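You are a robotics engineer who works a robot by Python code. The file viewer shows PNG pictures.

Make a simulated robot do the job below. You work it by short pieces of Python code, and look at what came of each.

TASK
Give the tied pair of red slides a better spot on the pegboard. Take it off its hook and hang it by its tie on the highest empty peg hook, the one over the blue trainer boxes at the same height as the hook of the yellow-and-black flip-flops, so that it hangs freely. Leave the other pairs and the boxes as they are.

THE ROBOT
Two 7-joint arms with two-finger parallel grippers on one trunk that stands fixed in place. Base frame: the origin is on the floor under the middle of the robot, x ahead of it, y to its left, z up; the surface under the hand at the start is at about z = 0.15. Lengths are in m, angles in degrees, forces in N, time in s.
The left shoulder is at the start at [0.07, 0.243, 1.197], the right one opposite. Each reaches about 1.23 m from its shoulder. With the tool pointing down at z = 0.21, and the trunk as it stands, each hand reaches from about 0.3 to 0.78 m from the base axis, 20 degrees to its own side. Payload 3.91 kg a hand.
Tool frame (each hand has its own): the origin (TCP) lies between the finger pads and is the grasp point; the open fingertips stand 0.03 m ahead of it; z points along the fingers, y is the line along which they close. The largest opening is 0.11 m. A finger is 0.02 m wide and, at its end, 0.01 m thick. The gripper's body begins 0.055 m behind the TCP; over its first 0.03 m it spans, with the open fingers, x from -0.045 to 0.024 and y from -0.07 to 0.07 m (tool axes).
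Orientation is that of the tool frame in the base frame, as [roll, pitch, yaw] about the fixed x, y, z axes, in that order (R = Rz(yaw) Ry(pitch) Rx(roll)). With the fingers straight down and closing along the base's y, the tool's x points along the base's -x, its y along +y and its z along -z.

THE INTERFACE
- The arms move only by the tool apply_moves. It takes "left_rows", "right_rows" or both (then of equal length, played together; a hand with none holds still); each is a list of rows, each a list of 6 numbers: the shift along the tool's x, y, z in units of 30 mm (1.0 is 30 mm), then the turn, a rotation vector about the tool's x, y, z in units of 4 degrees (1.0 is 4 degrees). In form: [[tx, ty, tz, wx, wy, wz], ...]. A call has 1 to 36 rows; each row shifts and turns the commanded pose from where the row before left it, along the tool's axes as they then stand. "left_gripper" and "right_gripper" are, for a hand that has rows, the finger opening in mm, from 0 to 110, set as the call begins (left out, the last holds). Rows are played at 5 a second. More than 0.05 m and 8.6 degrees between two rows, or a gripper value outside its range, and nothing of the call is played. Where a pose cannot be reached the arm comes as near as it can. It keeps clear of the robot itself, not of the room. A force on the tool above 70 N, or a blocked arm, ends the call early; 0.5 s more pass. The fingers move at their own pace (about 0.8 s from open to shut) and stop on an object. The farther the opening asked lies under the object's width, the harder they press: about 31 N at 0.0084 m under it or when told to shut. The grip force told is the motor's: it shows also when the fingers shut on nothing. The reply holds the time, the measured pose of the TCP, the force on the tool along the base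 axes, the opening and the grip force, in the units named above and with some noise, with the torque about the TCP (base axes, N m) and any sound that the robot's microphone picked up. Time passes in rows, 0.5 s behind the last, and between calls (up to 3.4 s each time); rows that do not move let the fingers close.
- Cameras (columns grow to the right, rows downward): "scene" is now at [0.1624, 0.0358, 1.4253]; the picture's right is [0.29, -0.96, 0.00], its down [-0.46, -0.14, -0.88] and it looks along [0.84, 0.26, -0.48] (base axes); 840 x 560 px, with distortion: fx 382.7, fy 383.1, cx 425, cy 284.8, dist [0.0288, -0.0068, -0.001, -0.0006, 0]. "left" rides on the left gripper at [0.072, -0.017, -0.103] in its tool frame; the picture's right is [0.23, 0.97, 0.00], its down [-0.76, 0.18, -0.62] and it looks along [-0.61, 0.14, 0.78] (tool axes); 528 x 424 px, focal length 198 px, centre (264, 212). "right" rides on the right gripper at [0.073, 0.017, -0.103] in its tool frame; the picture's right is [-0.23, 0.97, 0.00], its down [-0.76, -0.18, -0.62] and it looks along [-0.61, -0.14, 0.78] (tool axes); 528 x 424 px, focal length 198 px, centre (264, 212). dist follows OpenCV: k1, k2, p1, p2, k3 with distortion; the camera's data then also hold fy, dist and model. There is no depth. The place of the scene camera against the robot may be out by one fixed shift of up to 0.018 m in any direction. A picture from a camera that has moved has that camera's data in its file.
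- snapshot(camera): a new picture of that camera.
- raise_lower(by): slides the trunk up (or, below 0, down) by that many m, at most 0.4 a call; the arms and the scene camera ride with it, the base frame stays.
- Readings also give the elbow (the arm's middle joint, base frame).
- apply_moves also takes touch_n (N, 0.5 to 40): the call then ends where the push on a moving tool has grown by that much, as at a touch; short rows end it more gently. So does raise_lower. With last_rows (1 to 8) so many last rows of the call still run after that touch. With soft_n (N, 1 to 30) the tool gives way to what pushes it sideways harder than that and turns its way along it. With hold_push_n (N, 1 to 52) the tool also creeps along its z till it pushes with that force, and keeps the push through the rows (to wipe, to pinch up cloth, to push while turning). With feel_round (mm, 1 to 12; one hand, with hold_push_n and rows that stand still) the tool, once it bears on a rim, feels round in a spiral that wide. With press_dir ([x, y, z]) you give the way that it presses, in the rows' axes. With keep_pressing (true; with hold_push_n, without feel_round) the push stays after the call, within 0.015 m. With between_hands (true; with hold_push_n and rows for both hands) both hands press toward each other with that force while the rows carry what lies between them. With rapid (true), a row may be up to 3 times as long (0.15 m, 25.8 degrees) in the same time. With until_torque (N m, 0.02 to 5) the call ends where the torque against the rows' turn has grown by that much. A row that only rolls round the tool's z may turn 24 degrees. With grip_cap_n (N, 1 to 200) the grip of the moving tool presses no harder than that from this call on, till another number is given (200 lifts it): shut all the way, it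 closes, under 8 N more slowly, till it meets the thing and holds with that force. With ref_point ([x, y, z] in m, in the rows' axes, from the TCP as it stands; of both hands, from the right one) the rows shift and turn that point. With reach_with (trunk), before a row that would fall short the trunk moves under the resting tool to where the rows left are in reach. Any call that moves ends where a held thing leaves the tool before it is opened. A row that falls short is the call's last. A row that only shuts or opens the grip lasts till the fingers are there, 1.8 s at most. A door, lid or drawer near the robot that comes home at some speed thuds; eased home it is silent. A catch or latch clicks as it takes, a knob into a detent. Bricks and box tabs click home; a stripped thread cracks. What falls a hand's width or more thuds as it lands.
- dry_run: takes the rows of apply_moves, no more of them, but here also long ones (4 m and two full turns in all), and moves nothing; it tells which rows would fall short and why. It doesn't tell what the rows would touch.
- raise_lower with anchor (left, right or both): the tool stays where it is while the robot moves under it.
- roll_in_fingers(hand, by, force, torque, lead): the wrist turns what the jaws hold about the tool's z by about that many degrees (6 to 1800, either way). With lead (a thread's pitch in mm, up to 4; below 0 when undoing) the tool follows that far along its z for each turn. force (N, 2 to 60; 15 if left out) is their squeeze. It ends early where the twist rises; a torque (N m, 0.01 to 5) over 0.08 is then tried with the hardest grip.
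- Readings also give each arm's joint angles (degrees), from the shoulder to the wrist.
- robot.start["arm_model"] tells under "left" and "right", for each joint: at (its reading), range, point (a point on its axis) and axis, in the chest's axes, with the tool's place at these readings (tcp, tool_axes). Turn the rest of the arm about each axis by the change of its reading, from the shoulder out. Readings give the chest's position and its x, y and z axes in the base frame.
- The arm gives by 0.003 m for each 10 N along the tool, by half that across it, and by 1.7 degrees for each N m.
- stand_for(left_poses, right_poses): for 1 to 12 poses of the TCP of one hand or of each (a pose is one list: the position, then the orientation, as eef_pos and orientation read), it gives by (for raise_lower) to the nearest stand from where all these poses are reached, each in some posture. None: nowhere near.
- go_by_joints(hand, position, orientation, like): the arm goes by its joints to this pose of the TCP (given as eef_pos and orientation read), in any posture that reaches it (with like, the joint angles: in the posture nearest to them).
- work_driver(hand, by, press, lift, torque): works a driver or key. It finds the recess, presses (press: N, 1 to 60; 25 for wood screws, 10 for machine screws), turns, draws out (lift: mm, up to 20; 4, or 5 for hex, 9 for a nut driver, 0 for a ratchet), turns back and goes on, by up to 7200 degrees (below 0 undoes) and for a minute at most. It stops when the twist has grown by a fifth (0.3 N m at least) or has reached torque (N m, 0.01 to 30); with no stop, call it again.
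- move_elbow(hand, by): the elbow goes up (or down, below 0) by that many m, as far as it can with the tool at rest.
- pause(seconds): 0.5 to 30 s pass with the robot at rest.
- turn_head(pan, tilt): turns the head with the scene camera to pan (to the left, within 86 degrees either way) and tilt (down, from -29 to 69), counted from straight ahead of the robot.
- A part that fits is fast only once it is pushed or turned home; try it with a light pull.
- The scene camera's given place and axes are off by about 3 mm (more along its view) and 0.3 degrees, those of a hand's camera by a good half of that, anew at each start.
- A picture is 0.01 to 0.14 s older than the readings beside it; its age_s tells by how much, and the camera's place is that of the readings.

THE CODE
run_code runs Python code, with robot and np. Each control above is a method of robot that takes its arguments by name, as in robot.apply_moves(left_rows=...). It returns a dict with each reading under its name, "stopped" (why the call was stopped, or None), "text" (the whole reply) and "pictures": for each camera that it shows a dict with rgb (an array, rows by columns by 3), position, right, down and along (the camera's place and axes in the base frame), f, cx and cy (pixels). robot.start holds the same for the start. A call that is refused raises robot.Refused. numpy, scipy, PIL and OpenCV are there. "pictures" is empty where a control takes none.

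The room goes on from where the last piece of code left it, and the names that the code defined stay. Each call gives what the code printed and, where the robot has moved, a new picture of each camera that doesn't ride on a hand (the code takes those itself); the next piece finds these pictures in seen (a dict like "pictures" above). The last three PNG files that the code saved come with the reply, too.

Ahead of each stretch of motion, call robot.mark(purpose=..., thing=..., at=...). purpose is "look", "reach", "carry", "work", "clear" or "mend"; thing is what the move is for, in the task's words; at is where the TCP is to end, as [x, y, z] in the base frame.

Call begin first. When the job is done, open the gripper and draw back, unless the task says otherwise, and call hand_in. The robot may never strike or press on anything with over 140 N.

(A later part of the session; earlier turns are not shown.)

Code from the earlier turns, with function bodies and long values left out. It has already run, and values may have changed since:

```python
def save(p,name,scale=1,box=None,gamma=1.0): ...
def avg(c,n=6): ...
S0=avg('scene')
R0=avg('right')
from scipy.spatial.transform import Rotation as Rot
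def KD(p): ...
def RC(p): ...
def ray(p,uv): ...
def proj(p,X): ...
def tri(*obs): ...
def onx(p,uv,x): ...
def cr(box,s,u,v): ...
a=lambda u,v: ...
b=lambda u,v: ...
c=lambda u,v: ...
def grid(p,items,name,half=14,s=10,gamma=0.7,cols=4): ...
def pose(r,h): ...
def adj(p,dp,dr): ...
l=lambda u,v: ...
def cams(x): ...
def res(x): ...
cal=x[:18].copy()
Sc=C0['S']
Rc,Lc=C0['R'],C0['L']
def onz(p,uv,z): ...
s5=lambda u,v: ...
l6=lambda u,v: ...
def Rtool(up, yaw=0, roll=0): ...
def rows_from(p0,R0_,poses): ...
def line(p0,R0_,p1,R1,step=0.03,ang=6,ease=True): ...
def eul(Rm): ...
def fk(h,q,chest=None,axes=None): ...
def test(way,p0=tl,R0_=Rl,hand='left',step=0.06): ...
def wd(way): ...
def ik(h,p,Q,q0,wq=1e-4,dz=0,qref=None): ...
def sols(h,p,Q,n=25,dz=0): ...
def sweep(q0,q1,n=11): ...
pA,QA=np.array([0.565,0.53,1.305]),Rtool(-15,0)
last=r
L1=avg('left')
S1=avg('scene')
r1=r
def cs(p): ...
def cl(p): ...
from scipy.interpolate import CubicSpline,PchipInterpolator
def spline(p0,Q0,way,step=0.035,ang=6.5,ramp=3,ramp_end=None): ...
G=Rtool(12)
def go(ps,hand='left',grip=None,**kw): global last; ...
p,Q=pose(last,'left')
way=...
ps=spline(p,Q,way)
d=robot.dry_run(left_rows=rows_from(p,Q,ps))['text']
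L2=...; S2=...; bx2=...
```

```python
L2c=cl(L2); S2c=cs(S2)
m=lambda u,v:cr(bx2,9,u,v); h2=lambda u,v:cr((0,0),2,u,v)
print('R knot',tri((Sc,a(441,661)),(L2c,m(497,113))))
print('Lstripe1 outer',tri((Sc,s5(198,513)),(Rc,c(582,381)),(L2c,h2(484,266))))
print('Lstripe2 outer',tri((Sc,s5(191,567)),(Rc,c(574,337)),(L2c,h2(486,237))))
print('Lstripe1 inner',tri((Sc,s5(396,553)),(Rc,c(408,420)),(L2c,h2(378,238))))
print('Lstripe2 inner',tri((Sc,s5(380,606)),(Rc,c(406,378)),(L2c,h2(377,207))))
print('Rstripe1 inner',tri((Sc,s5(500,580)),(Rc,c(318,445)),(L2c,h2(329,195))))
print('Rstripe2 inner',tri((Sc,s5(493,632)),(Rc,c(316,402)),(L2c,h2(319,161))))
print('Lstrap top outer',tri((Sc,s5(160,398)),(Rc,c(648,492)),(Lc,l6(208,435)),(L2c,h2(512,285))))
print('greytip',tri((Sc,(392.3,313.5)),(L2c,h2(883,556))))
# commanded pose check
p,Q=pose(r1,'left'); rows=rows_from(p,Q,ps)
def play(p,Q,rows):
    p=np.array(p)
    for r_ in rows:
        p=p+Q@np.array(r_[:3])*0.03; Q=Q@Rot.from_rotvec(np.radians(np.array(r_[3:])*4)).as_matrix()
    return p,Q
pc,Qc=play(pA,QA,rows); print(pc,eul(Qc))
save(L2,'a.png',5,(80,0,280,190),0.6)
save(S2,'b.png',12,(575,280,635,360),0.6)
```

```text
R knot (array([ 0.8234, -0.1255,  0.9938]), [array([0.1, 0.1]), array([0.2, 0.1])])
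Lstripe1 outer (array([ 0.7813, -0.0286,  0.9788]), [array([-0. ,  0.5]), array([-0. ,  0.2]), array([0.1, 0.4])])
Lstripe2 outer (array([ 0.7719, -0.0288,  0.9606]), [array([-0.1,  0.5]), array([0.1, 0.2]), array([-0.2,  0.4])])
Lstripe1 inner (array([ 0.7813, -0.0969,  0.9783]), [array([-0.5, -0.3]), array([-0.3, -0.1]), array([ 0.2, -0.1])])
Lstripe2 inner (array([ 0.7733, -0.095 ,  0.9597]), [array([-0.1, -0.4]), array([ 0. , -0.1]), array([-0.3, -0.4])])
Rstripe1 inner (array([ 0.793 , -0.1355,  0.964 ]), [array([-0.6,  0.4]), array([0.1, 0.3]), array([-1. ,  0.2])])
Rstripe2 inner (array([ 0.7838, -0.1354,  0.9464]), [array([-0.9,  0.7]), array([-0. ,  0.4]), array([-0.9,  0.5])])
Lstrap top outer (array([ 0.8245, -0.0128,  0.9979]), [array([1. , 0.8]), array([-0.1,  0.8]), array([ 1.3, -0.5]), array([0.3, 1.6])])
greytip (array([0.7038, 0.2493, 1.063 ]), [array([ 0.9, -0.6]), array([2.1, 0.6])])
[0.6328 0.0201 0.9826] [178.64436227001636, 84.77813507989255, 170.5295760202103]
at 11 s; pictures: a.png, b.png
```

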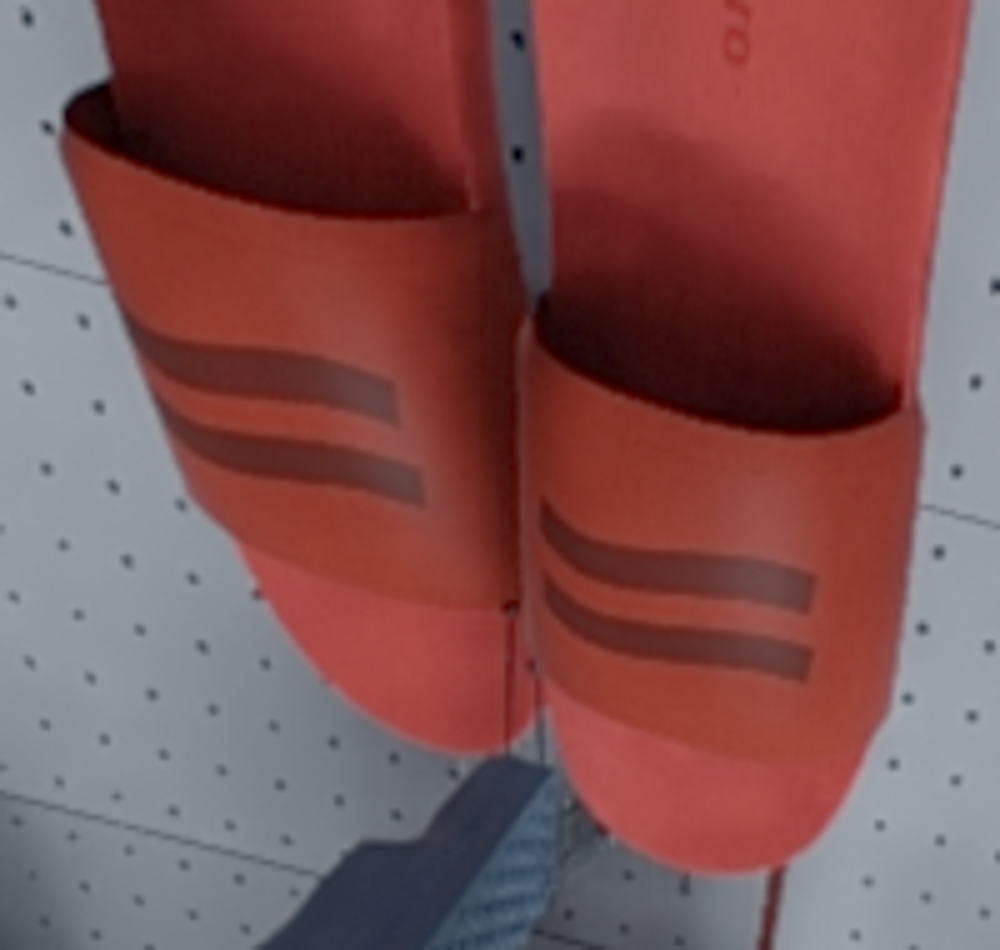

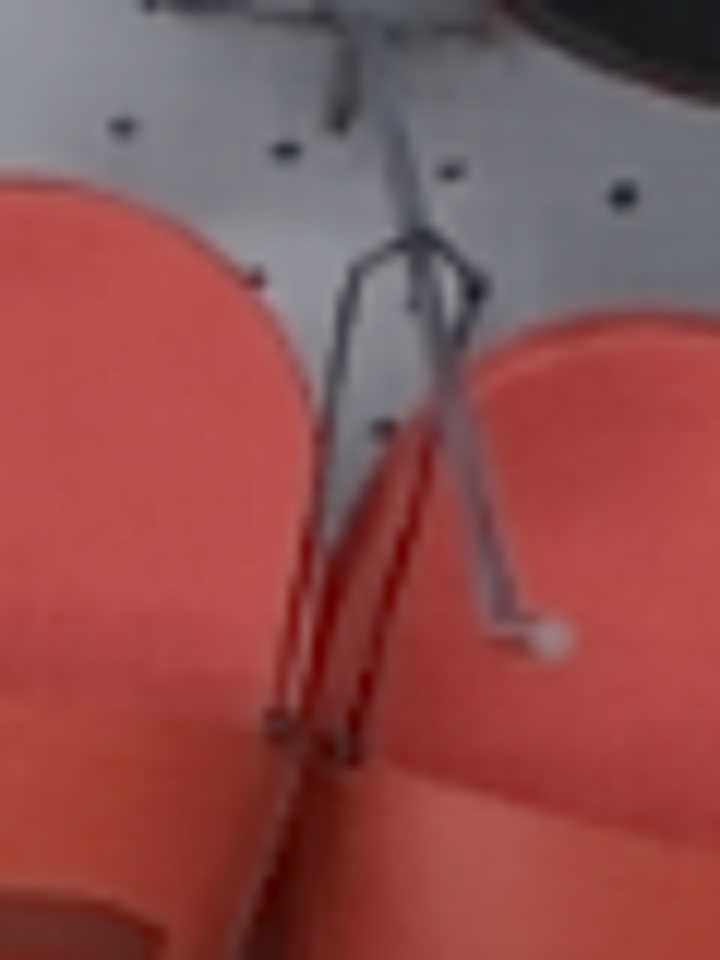

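```python
def onpl(p,uv,P0,n):
    o,d=ray(p,uv); return o+d*((np.array(P0)-o)@n)/(d@n)
k=lambda u,v:cr((80,0),5,u,v)
def match(pa,ptsa,pb,polyb):
    B=np.array(polyb); t=np.linspace(0,len(B)-1,150); B=np.c_[np.interp(t,range(len(B)),B[:,0]),np.interp(t,range(len(B)),B[:,1])]
    for ua in ptsa:
        rs=[tri((pa,ua),(pb,tuple(ub))) for ub in B]; e=np.array([np.abs(np.concatenate(r_[1])).sum() for r_ in rs]); i=e.argmin(); print('  ',rs[i][0],round(e[i],1))
save(S0,'a.png',9,(520,360,630,480),0.6)
print('strap lower edge')
match(L2c,[k(560,355),k(620,392),k(700,422),k(780,435),k(850,430),k(895,412)],Rc,[c(408,305),c(440,282),c(480,271),c(520,268),c(560,275),c(590,295),c(605,318)])
print('low hook base',onx(Sc,s5(372,790),0.895),'tip',onx(Sc,s5(398,1072),0.701),onx(Lc,l6(256,95),0.701),onx(Rc,c(372,190),0.701))
print('src base',onx(Sc,a(450,180),0.895),'tip',onx(Sc,a(580,588),0.701),'bend',onx(Sc,a(548,580),0.722))
print('orange corner',tri((Sc,(1121/2,984/2)),(Rc,(509/2,259/2))))
save(R0,'b.png',7,(130,40,300,180),0.6)
```

```text
strap lower edge
   [ 0.7558 -0.084   0.9271] 0.1
   [ 0.7508 -0.0695  0.9304] 0.0
   [ 0.7509 -0.0529  0.9318] 0.0
   [ 0.7558 -0.0379  0.9305] 0.1
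   [ 0.7665 -0.0257  0.9266] 0.0
   [ 0.7807 -0.019   0.9214] 0.0
low hook base [ 0.895  -0.1362  0.7573] tip [ 0.701  -0.1248  0.8063] [ 0.701  -0.0346  0.8846] [ 0.701  -0.089   0.9548]
src base [ 0.895  -0.1157  1.0833] tip [ 0.701  -0.1159  1.0971] bend [ 0.722  -0.1158  1.0845]
orange corner (array([ 0.7086, -0.0903,  0.6983]), [array([-0.9, -0.3]), array([-0.4,  0.1])])
at 11 s; pictures: a.png, b.png
```

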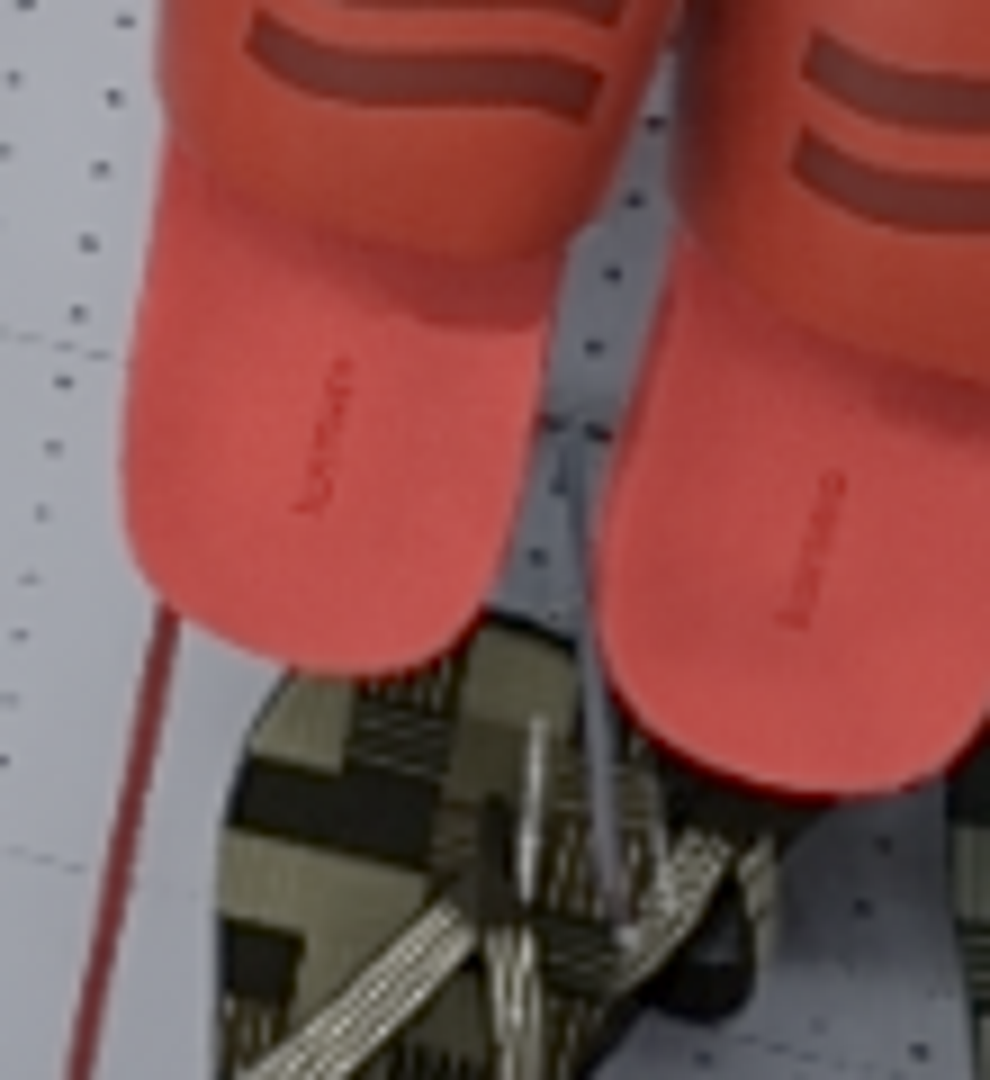

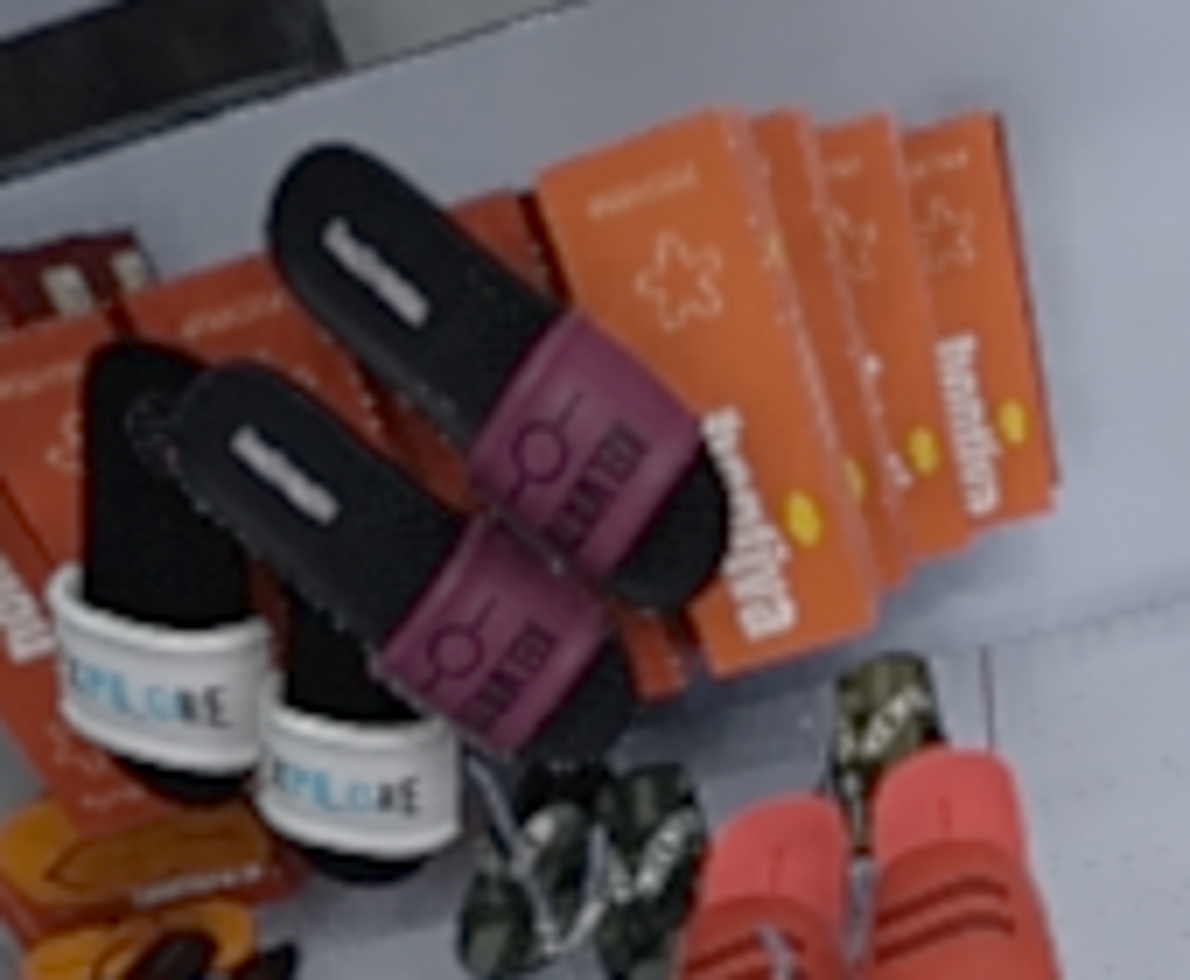

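```python
nF=np.array([np.cos(np.radians(18.5)),0,-np.sin(np.radians(18.5))]); PF=np.array([0.774,-0.06,0.85])
im=S0['rgb']; red=(im[...,0]-0.5*(im[...,1]+im[...,2]))
for v in range(386,432,4):
    row=red[v,520:630]; th=0.55*np.median(row[25:50]); s=row>th
    e=[520+i+(th-row[i])/(row[i+1]-row[i]) for i in range(len(row)-1) if s[i]!=s[i+1]]
    print(v,[np.round(onpl(Sc,(u,v),PF+(0.014*nF if j>1 else 0),nF),4) for j,u in enumerate(e)])
im=L2['rgb']; red=(im[...,0]-0.5*(im[...,1]+im[...,2]))
for v in range(2,60,12):
    row=red[v,150:300]; th=20; s=row>th
    e=[150+i+(th-row[i])/(row[i+1]-row[i]) for i in range(len(row)-1) if s[i]!=s[i+1]]
    print('L2',v,[np.round(onpl(L2c,(u,v),PF,nF),4) for j,u in enumerate(e)])
print('R sole top edge / bottom edge',onpl(L2c,k(455,60),[0,-0.126,0],np.array([0,1,0])),onpl(L2c,k(493,60),[0,-0.126,0],np.array([0,1,0])))
r7=lambda u,v:cr((130,40),7,u,v)
for uv in [(570,315),(700,430),(600,575),(470,470),(580,450)]: print('lying strap',onz(Rc,r7(*uv),0.775))
```

```text
386 [array([ 0.7867, -0.017 ,  0.8881]), array([ 0.7926, -0.0996,  0.9056]), array([ 0.8058, -0.1251,  0.9008])]
390 [array([ 0.784 , -0.0171,  0.8799]), array([ 0.79  , -0.0996,  0.8977]), array([ 0.8031, -0.1245,  0.8927])]
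394 [array([ 0.7813, -0.017 ,  0.8717]), array([ 0.7873, -0.0991,  0.8897]), array([ 0.8004, -0.125 ,  0.8849])]
398 [array([ 0.7785, -0.0172,  0.8635]), array([ 0.7847, -0.1002,  0.882 ]), array([ 0.7977, -0.1241,  0.8766])]
402 [array([ 0.7758, -0.0175,  0.8554]), array([ 0.7821, -0.1004,  0.8741]), array([ 0.7949, -0.1234,  0.8684])]
406 [array([ 0.7731, -0.0179,  0.8472]), array([ 0.7794, -0.1005,  0.8661]), array([ 0.7922, -0.1227,  0.8602])]
410 [array([ 0.7703, -0.0187,  0.8391]), array([ 0.7767, -0.1002,  0.858 ]), array([ 0.7894, -0.1215,  0.8518])]
414 [array([ 0.7676, -0.0197,  0.8309]), array([ 0.774 , -0.1001,  0.8499]), array([ 0.7866, -0.1205,  0.8434])]
418 [array([ 0.765 , -0.0215,  0.823 ]), array([ 0.7712, -0.0996,  0.8417]), array([ 0.7838, -0.1202,  0.8352])]
422 [array([ 0.7624, -0.0251,  0.8155]), array([ 0.7684, -0.0987,  0.8333]), array([ 0.7811, -0.1208,  0.8271])]
426 [array([ 0.7601, -0.0311,  0.8085]), array([ 0.7655, -0.0966,  0.8246]), array([ 0.7784, -0.1222,  0.8192])]
430 [array([ 0.7584, -0.0438,  0.8033]), array([ 0.7625, -0.093 ,  0.8155]), array([ 0.7758, -0.124 ,  0.8114])]
L2 2 [array([ 0.7824, -0.1102,  0.8751]), array([ 0.782 , -0.1032,  0.8738]), array([ 0.7767, -0.0173,  0.858 ])]
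L2 14 [array([ 0.7851, -0.1111,  0.8833]), array([ 0.7846, -0.1032,  0.8818]), array([ 0.7792, -0.0171,  0.8656])]
L2 26 [array([ 0.7881, -0.1117,  0.892 ]), array([ 0.7875, -0.1033,  0.8904]), array([ 0.7819, -0.0173,  0.8737])]
L2 38 [array([ 0.7912, -0.1121,  0.9014]), array([ 0.7906, -0.1029,  0.8995]), array([ 0.7848, -0.0172,  0.8824])]
L2 50 [array([ 0.7945, -0.1113,  0.9112]), array([ 0.7939, -0.1032,  0.9095]), array([ 0.788 , -0.0174,  0.8918])]
R sole top edge / bottom edge [ 0.7974 -0.126   0.8814] [ 0.8143 -0.126   0.8772]
lying strap [ 0.5101 -0.1885  0.775 ]
lying strap [ 0.5721 -0.1428  0.775 ]
lying strap [ 0.6263 -0.2192  0.775 ]
lying strap [ 0.5625 -0.2661  0.775 ]
lying strap [ 0.5668 -0.2065  0.775 ]
at 11 s; pictures: none, as the robot has not moved
```

```python
cmd=(pc,Qc)
def go(ps,grip=None,**kw):
    global last,cmd
    a_={'left_rows':rows_from(*cmd,ps)}
    if grip is not None: a_['left_gripper']=grip
    last=robot.apply_moves(**a_,**kw)
    cmd=ps[-1] if last['stopped'] is None else pose(last,'left')
    print('\n'.join(s for s in last['text'].split('\n') if not s.startswith(('right','chest axes','head','trunk'))), '| stopped:',last['stopped'])
    return last
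def dry(ps):
    d=robot.dry_run(left_rows=rows_from(*cmd,ps))['text']; print(len(ps),d); return d.startswith('every')
G=Rtool(0)
test([([0.70,-0.059,0.88],G),([0.786,-0.059,0.88],G),([0.64,-0.059,0.905],G),([0.585,0.05,0.91],G),([0.585,0.25,0.90],G),([0.585,0.45,0.98],G),([0.585,0.6,1.13],G),([0.62,0.637,1.18],G),([0.8,0.637,1.155],G)],*cmd)
ps=spline(*cmd,[([0.665,-0.045,0.90],Rtool(-1,-1.5)),([0.715,-0.059,0.88],G)],step=0.028)
if dry(ps):
    robot.mark(purpose='reach',thing='tied pair of red slides',at=[0.715,-0.059,0.88])
    r3=go(ps,grip=96); L3=avg('left'); S3=avg('scene')
    save(L3,'a.png',3,(60,0,460,280),0.7)
    save(S3,'b.png',5,(490,270,690,500),0.7)
```

```text
[3, 5, 8, 11, 15, 19, 23, 25, 29] every row is in reach
9 every row is in reach
t: 12.9
left_eef_pos: [0.7157, -0.0597, 0.8779]
left_orientation: [117.8, 89.8, 117.6]
left_contact_force: [0.5, 0.3, 0.7]
left_wrist_torque: [0.0, 0.02, 0.01]
left_grip_width: 0.0958
left_finger_force: 0.0
left_joint angles: [48.8, 25.0, -83.2, 114.8, -38.6, -85.8, 85.2]
left_elbow: [0.4563, 0.4362, 0.8666]
left joints allow a turn about the tool's z of: [320.0, -130.0]
chest position: [0.0108, -0.0013, 1.1965] | stopped: None
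at 13 s; pictures: scene, a.png, b.png
```

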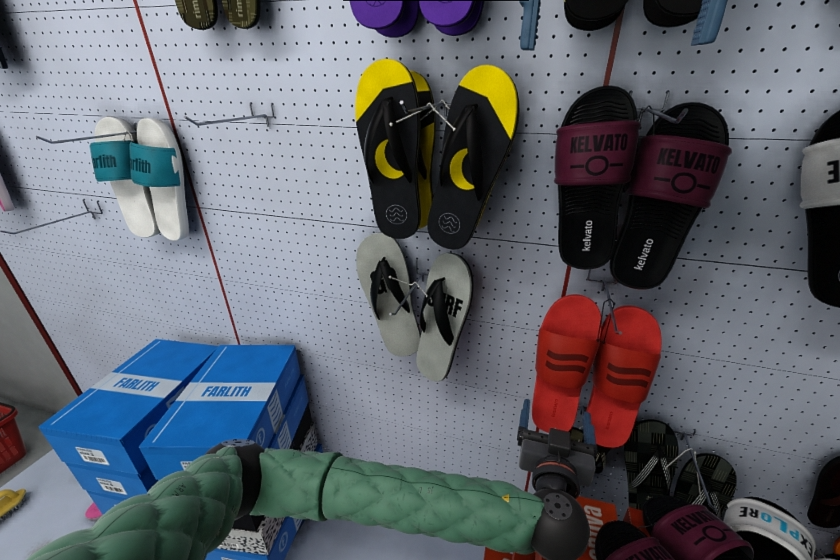

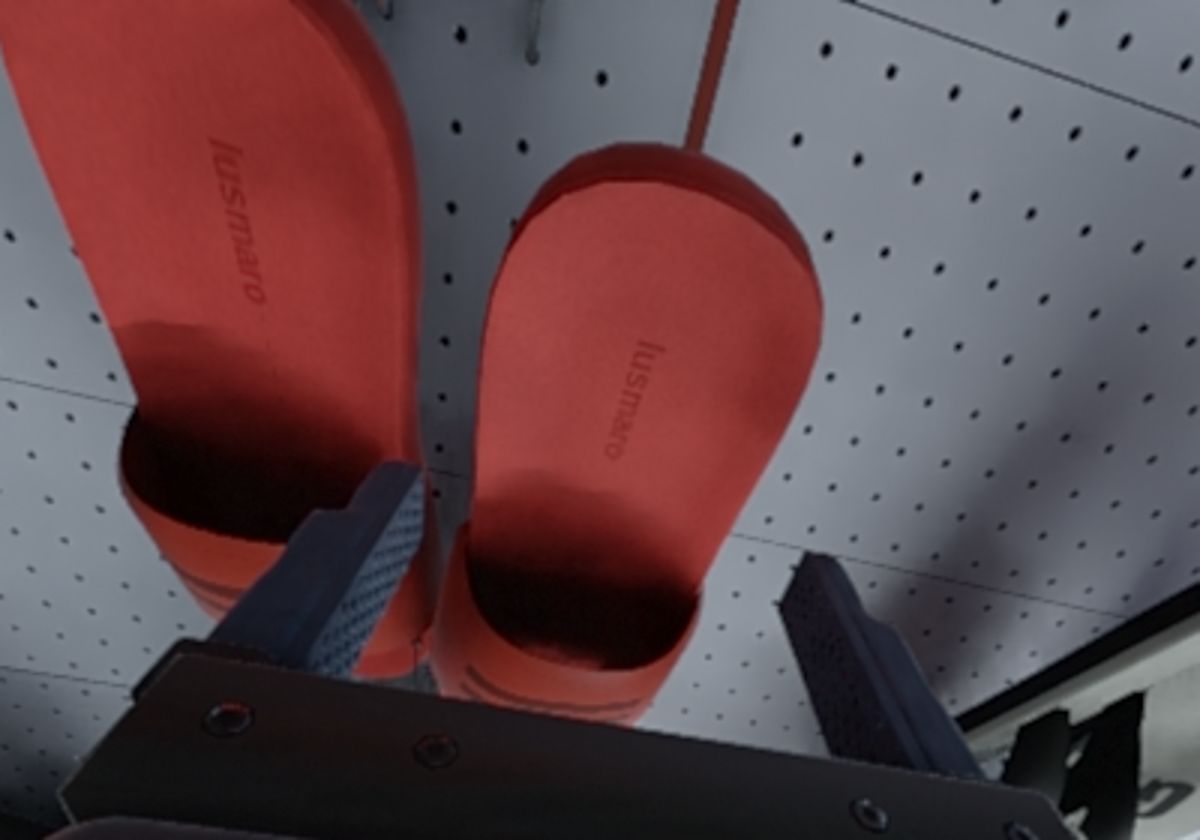

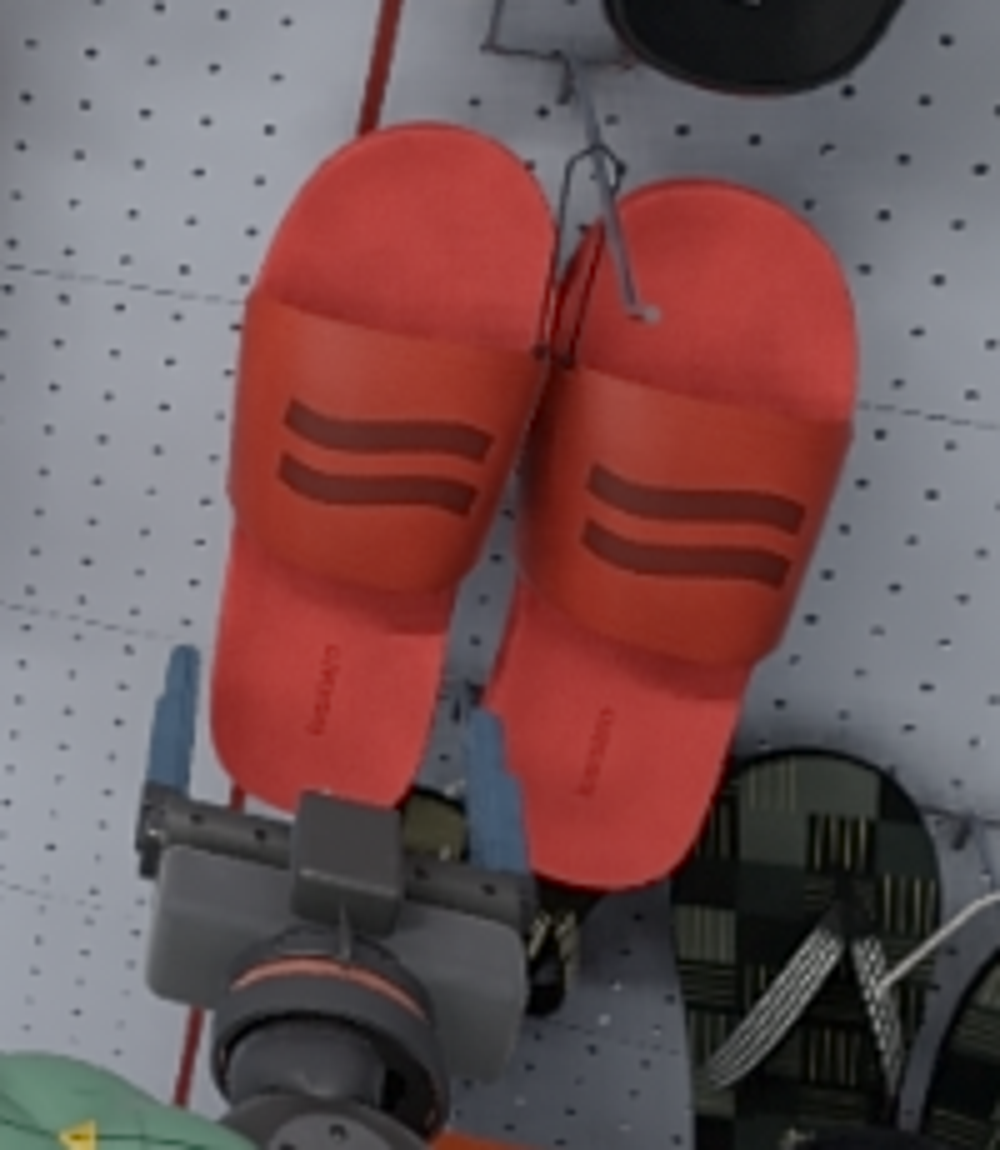

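```python
L3c=cl(L3); S3c=cs(S3)
n3=lambda u,v:cr((60,0),3,u,v); s3=lambda u,v:cr((490,270),5,u,v); s9=lambda u,v:cr((520,360),9,u,v)
print('logo o',tri((L3c,n3(613,452)),(L2c,k(737,50)),(Sc,s9(342,368))))
print('logo l',tri((L3c,n3(651,345)),(Sc,s9(310,513))))
print('strap base inner',tri((L3c,n3(468,521)),(L2c,k(547,294))))
print('strap base outer',tri((L3c,n3(701,582)),(L2c,k(903,384))))
print('R strap base inner',tri((L3c,n3(408,470)),(L2c,k(470,195))))
print('R knot',tri((L3c,n3(419,640)),(Sc,a(441,661)),(L2c,m(497,113))))
for uv in [(483,340),(478,400),(475,460),(472,510),(818,350),(797,410),(768,470),(735,525)]: print(uv,onpl(L3c,n3(*uv),PF,nF))
for uv in [(402,300),(403,380),(402,440)]: print('R top',uv,onpl(L3c,n3(*uv),PF+0.014*nF,nF))
for uv in [(420,300),(418,380),(419,440)]: print('R bot',uv,onpl(L3c,n3(*uv),PF+0.034*nF,nF))
t,Q=pose(last,'left')
print('finger tips in hand cam',onx(L3c,n3(423,466),t[0]+0.03),onx(L3c,n3(384,462),t[0]+0.03),onx(L3c,n3(804,552),t[0]+0.03),onx(L3c,n3(779,603),t[0]+0.03))
print('step',onz(L3c,n3(313,510),t[2]-0.01),onz(L3c,n3(348,508),t[2]-0.01))
print('scene tips',onx(S3c,s3(471,710),t[0]+0.03),onx(S3c,s3(198,648),t[0]+0.03))
```

```text
logo o (array([ 0.7797, -0.0611,  0.8699]), [array([0.4, 1. ]), array([ 0.2, -1.9]), array([ 0.4, -0.4])])
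logo l (array([ 0.7674, -0.0592,  0.8367]), [array([0.7, 0. ]), array([0.3, 0. ])])
strap base inner (array([ 0.8047, -0.1063,  0.9161]), [array([-1.9,  0.8]), array([ 1.8, -0.5])])
strap base outer (array([ 0.794 , -0.0193,  0.9151]), [array([-1. ,  0.4]), array([ 0.9, -0.5])])
R strap base inner (array([ 0.8075, -0.1272,  0.9021]), [array([-0.9,  0.3]), array([ 0.9, -0.1])])
R knot (array([ 0.825 , -0.1255,  0.9932]), [array([-0.7,  0.6]), array([-0. , -0.2]), array([ 0.6, -0.5])])
(483, 340) [ 0.7727 -0.0999  0.8461]
(478, 400) [ 0.7783 -0.1006  0.8627]
(475, 460) [ 0.785  -0.101   0.8828]
(472, 510) [ 0.7918 -0.1015  0.9031]
(818, 350) [ 0.7669 -0.0204  0.8288]
(797, 410) [ 0.7721 -0.0176  0.8443]
(768, 470) [ 0.7786 -0.0164  0.8637]
(735, 525) [ 0.7861 -0.0171  0.8862]
R top (402, 300) [ 0.7871 -0.1233  0.8449]
R top (403, 380) [ 0.7946 -0.1248  0.8676]
R top (402, 440) [ 0.8018 -0.1269  0.8888]
R bot (420, 300) [ 0.8094 -0.1242  0.8487]
R bot (418, 380) [ 0.818  -0.1263  0.8743]
R bot (419, 440) [ 0.8259 -0.1273  0.898 ]
finger tips in hand cam [ 0.7457 -0.107   0.8696] [ 0.7457 -0.1159  0.8706] [ 0.7457 -0.0108  0.8709] [ 0.7457 -0.0107  0.8873]
step [ 0.7141 -0.1194  0.8679] [ 0.7173 -0.1142  0.8679]
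scene tips [ 0.7457 -0.1065  0.8866] [ 0.7457 -0.0087  0.889 ]
at 13 s; pictures: none, as the robot has not moved
```

```python
pg=np.array([0.786,-0.0585,0.882])
robot.mark(purpose='reach',thing='tied pair of red slides',at=pg.tolist())
go(line(*cmd,pg,G,0.018))
r4=go([cmd]*4,grip=0); L4=avg('left'); S4=avg('scene')
save(L4,'a.png',2,None,0.7)
save(S4,'b.png',5,(490,270,690,500),0.7)
```

```text
t: 14.6
left_eef_pos: [0.7878, -0.058, 0.8815]
left_orientation: [120.6, 89.8, 120.4]
left_contact_force: [0.5, 0.6, 0.3]
left_wrist_torque: [0.01, -0.02, 0.01]
left_grip_width: 0.0958
left_finger_force: 0.0
left_joint angles: [51.5, 24.0, -81.2, 107.8, -35.5, -79.9, 87.0]
left_elbow: [0.473, 0.4282, 0.8876]
left joints allow a turn about the tool's z of: [320.0, -130.0]
chest position: [0.0111, -0.0012, 1.197] | stopped: None
t: 16.5
left_eef_pos: [0.7876, -0.0581, 0.8814]
left_orientation: [143.3, 89.6, 143.1]
left_contact_force: [-1.3, 0.4, 0.0]
left_mean force: [0.22, -0.73, 0.09]
left_wrist_torque: [0.21, 0.06, 0.0]
left_grip_width: 0.084
left_finger_force: 31.4
left_joint angles: [51.4, 24.1, -81.0, 107.9, -35.3, -79.8, 86.8]
left_elbow: [0.4707, 0.4312, 0.8835]
left joints allow a turn about the tool's z of: [320.0, -130.0]
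chest position: [0.012, -0.0001, 1.1972] | stopped: None
at 17 s; pictures: scene, a.png, b.png
```

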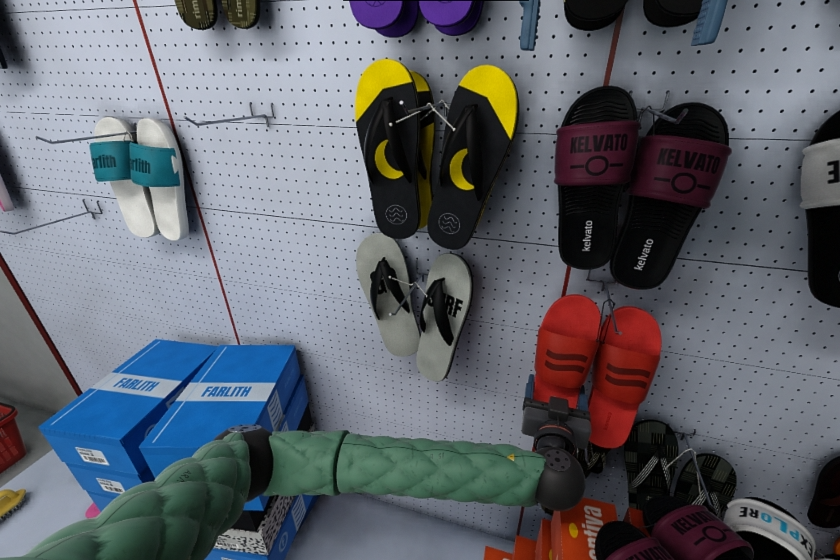

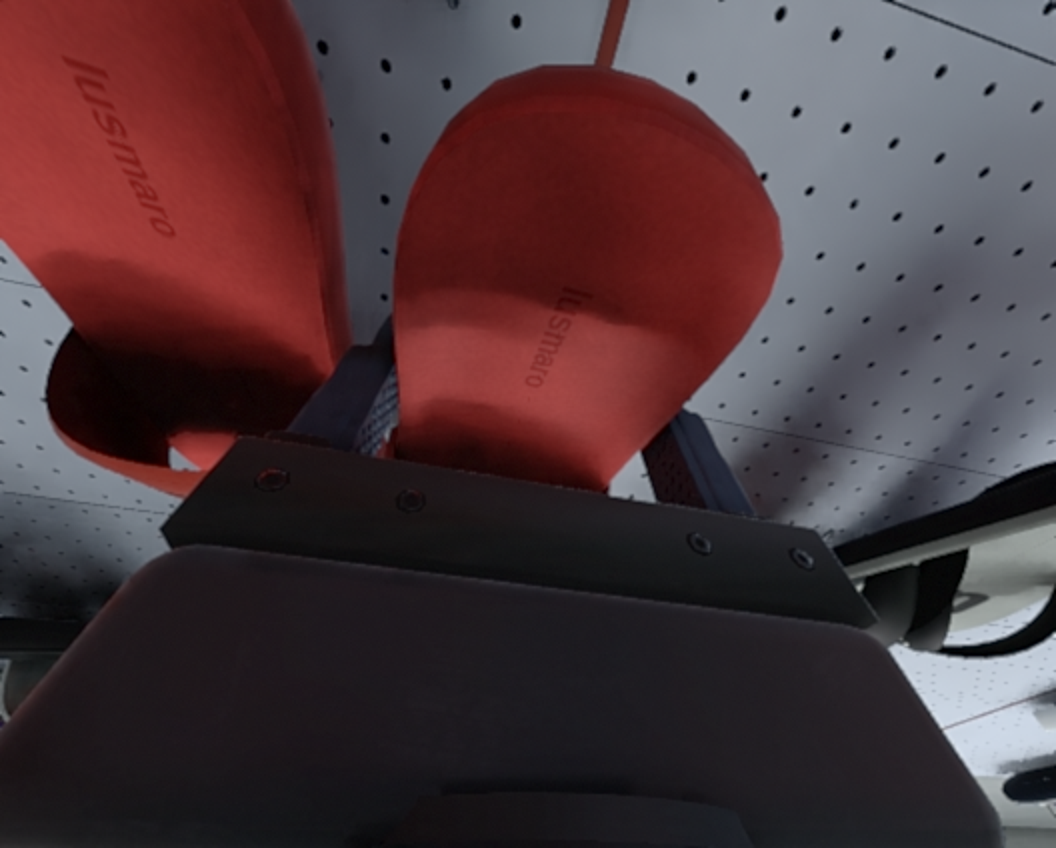

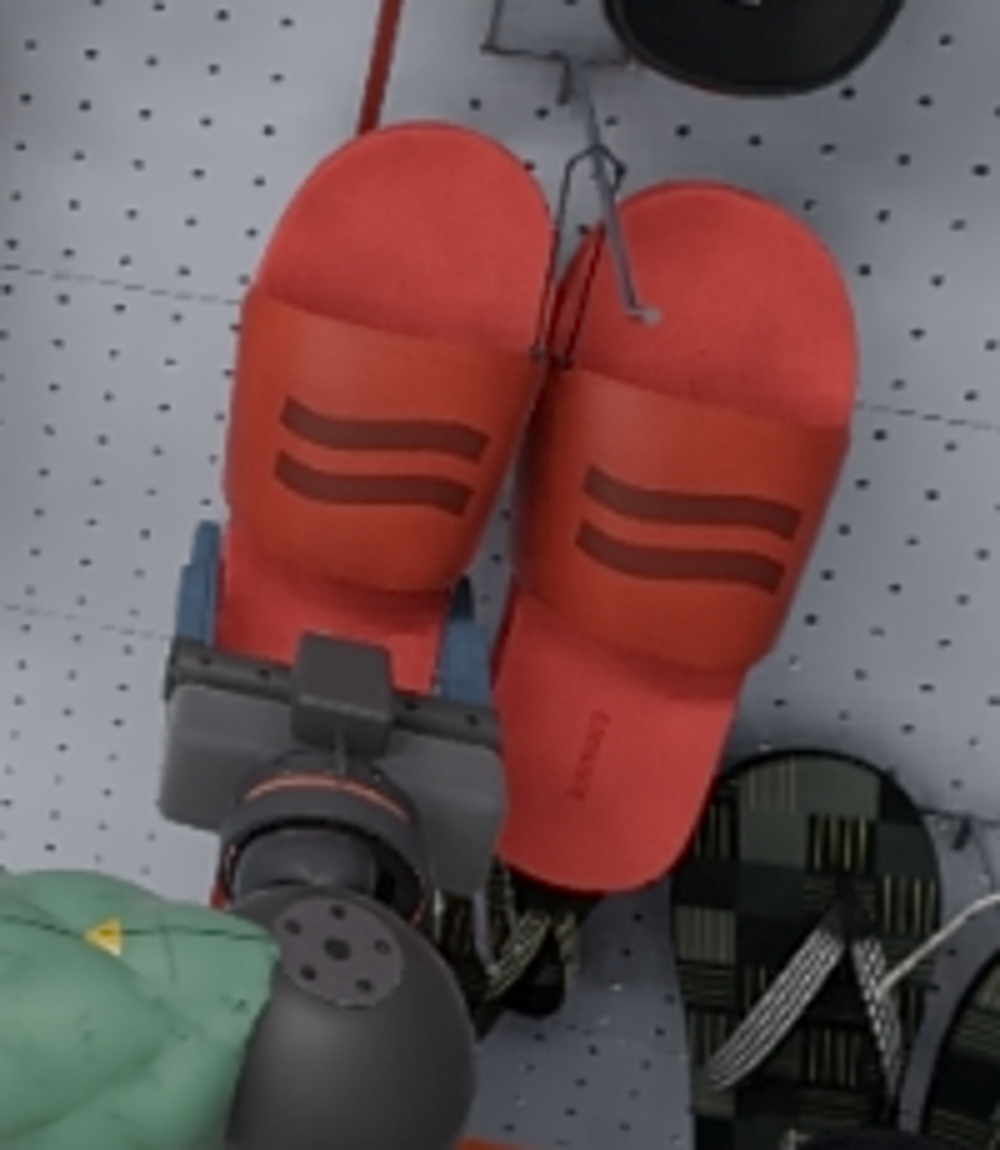

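```python
robot.mark(purpose='carry',thing='tied pair of red slides',at=(pg+[-0.05,0,0.016]).tolist())
ps=spline(*cmd,[(pg+[-0.003,0,0.009],G),(pg+[-0.02,0,0.014],G),(pg+[-0.05,0,0.016],G)],step=0.009,ramp=2)
r5=go(ps); L5=avg('left'); S5=avg('scene'); R5=avg('right')
save(L5,'a.png',2,None,0.7)
save(S5,'b.png',5,(490,270,690,500),0.7)
save(R5,'c.png',9,(210,120,310,220),0.7)
```

```text
t: 18.5
left_eef_pos: [0.7348, -0.058, 0.8979]
left_orientation: [169.6, 89.6, 169.4]
left_contact_force: [-1.4, -0.5, -3.6]
left_wrist_torque: [0.15, 0.07, 0.01]
left_grip_width: 0.0839
left_finger_force: 30.8
left_joint angles: [50.3, 24.9, -81.8, 114.4, -36.1, -84.8, 84.4]
left_elbow: [0.4649, 0.4346, 0.8803]
left joints allow a turn about the tool's z of: [320.0, -130.0]
chest position: [0.0117, 0.0001, 1.1971] | stopped: None
at 18 s; pictures: scene, a.png, b.png, c.png
```

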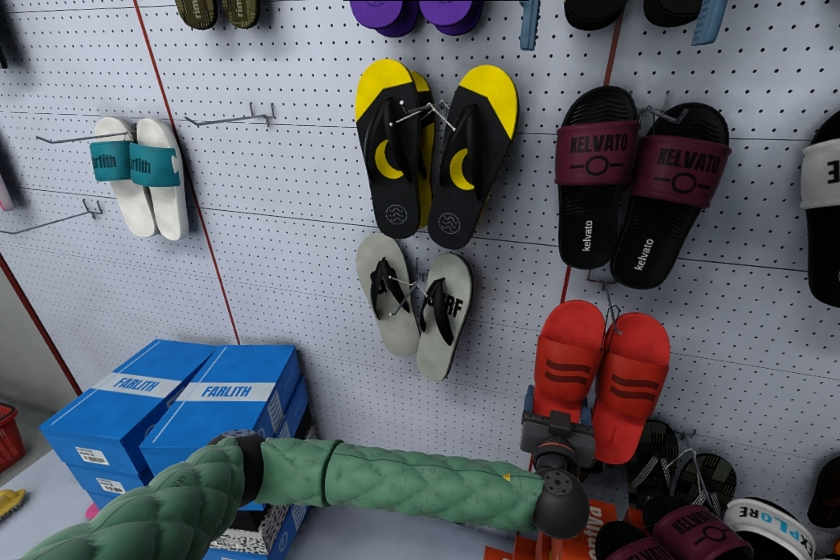

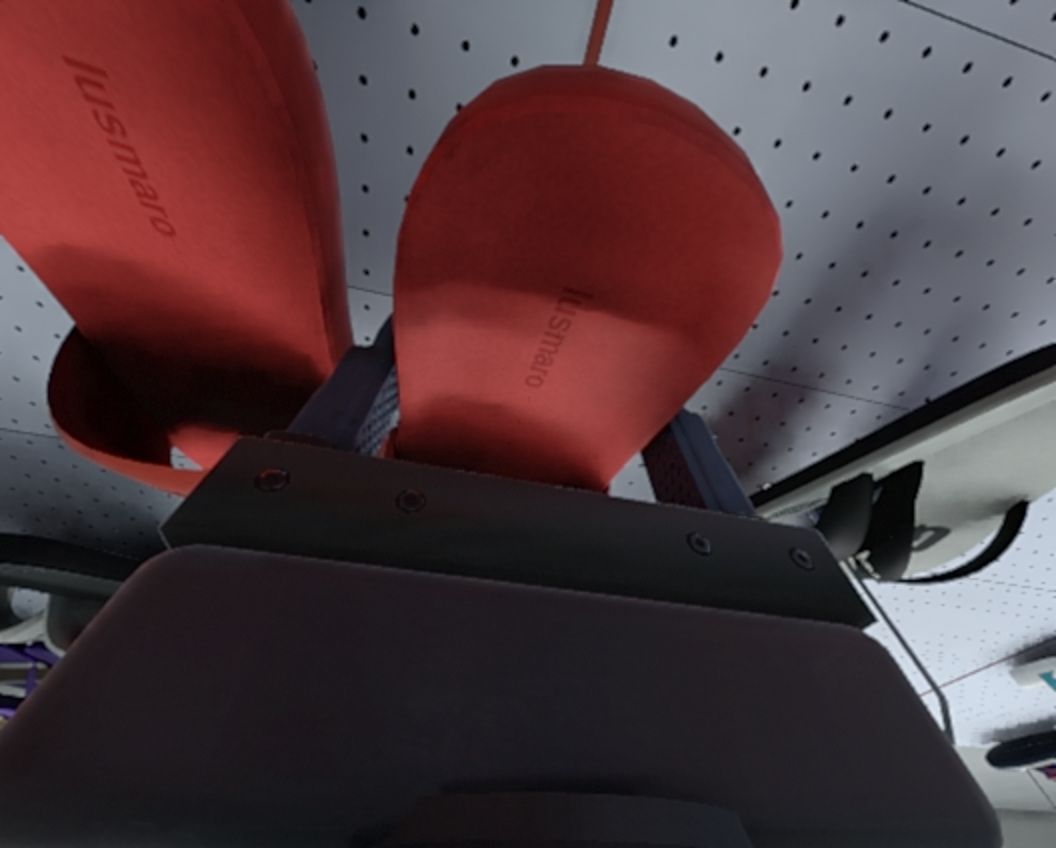

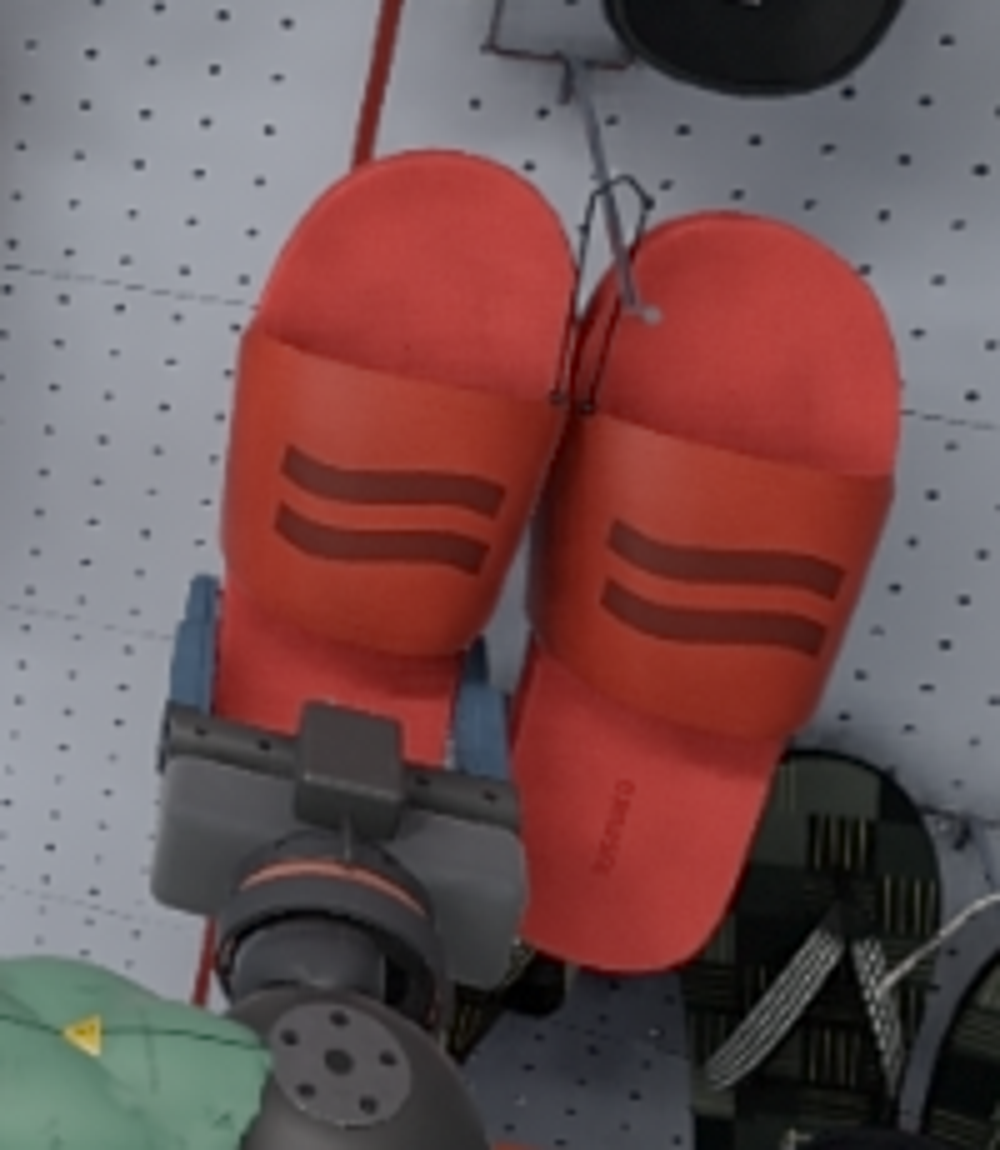

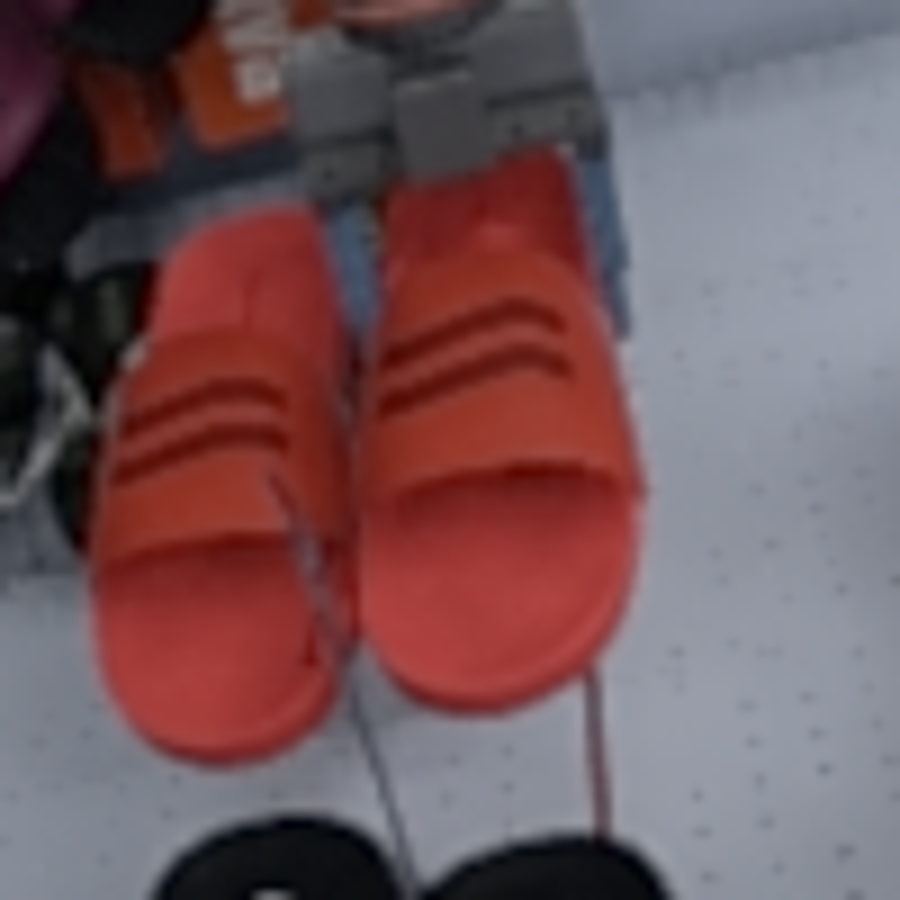

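```python
print('apex now',onx(cs(S5),s3(626,177),0.7348+0.030))
end=pg+[-0.19,0.001,0.038]
robot.mark(purpose='carry',thing='tied pair of red slides',at=end.tolist())
ps=spline(*cmd,[(pg+[-0.09,0,0.022],G),(pg+[-0.12,0,0.027],G),(end,G)],step=0.016,ramp=2)
if dry(ps):
    r6=go(ps); L6=avg('left'); S6=avg('scene'); R6=avg('right')
    save(L6,'a.png',2,None,0.7)
    save(S6,'b.png',5,(510,270,730,540),0.7)
    save(R6,'c.png',9,(200,80,310,190),0.7)
```

```text
apex now [ 0.7648 -0.1144  1.1071]
10 every row is in reach
t: 20.8
left_eef_pos: [0.5958, -0.0587, 0.9197]
left_orientation: [-56.0, 89.9, -55.8]
left_contact_force: [0.1, -0.2, -3.9]
left_wrist_torque: [0.21, 0.12, -0.01]
left_grip_width: 0.0839
left_finger_force: 31.1
left_joint angles: [46.2, 24.7, -86.4, 128.2, -43.2, -97.8, 78.5]
left_elbow: [0.4363, 0.4325, 0.8505]
left joints allow a turn about the tool's z of: [280.0, -130.0]
chest position: [0.0114, -0.001, 1.1972] | stopped: None
at 21 s; pictures: scene, a.png, b.png, c.png
```

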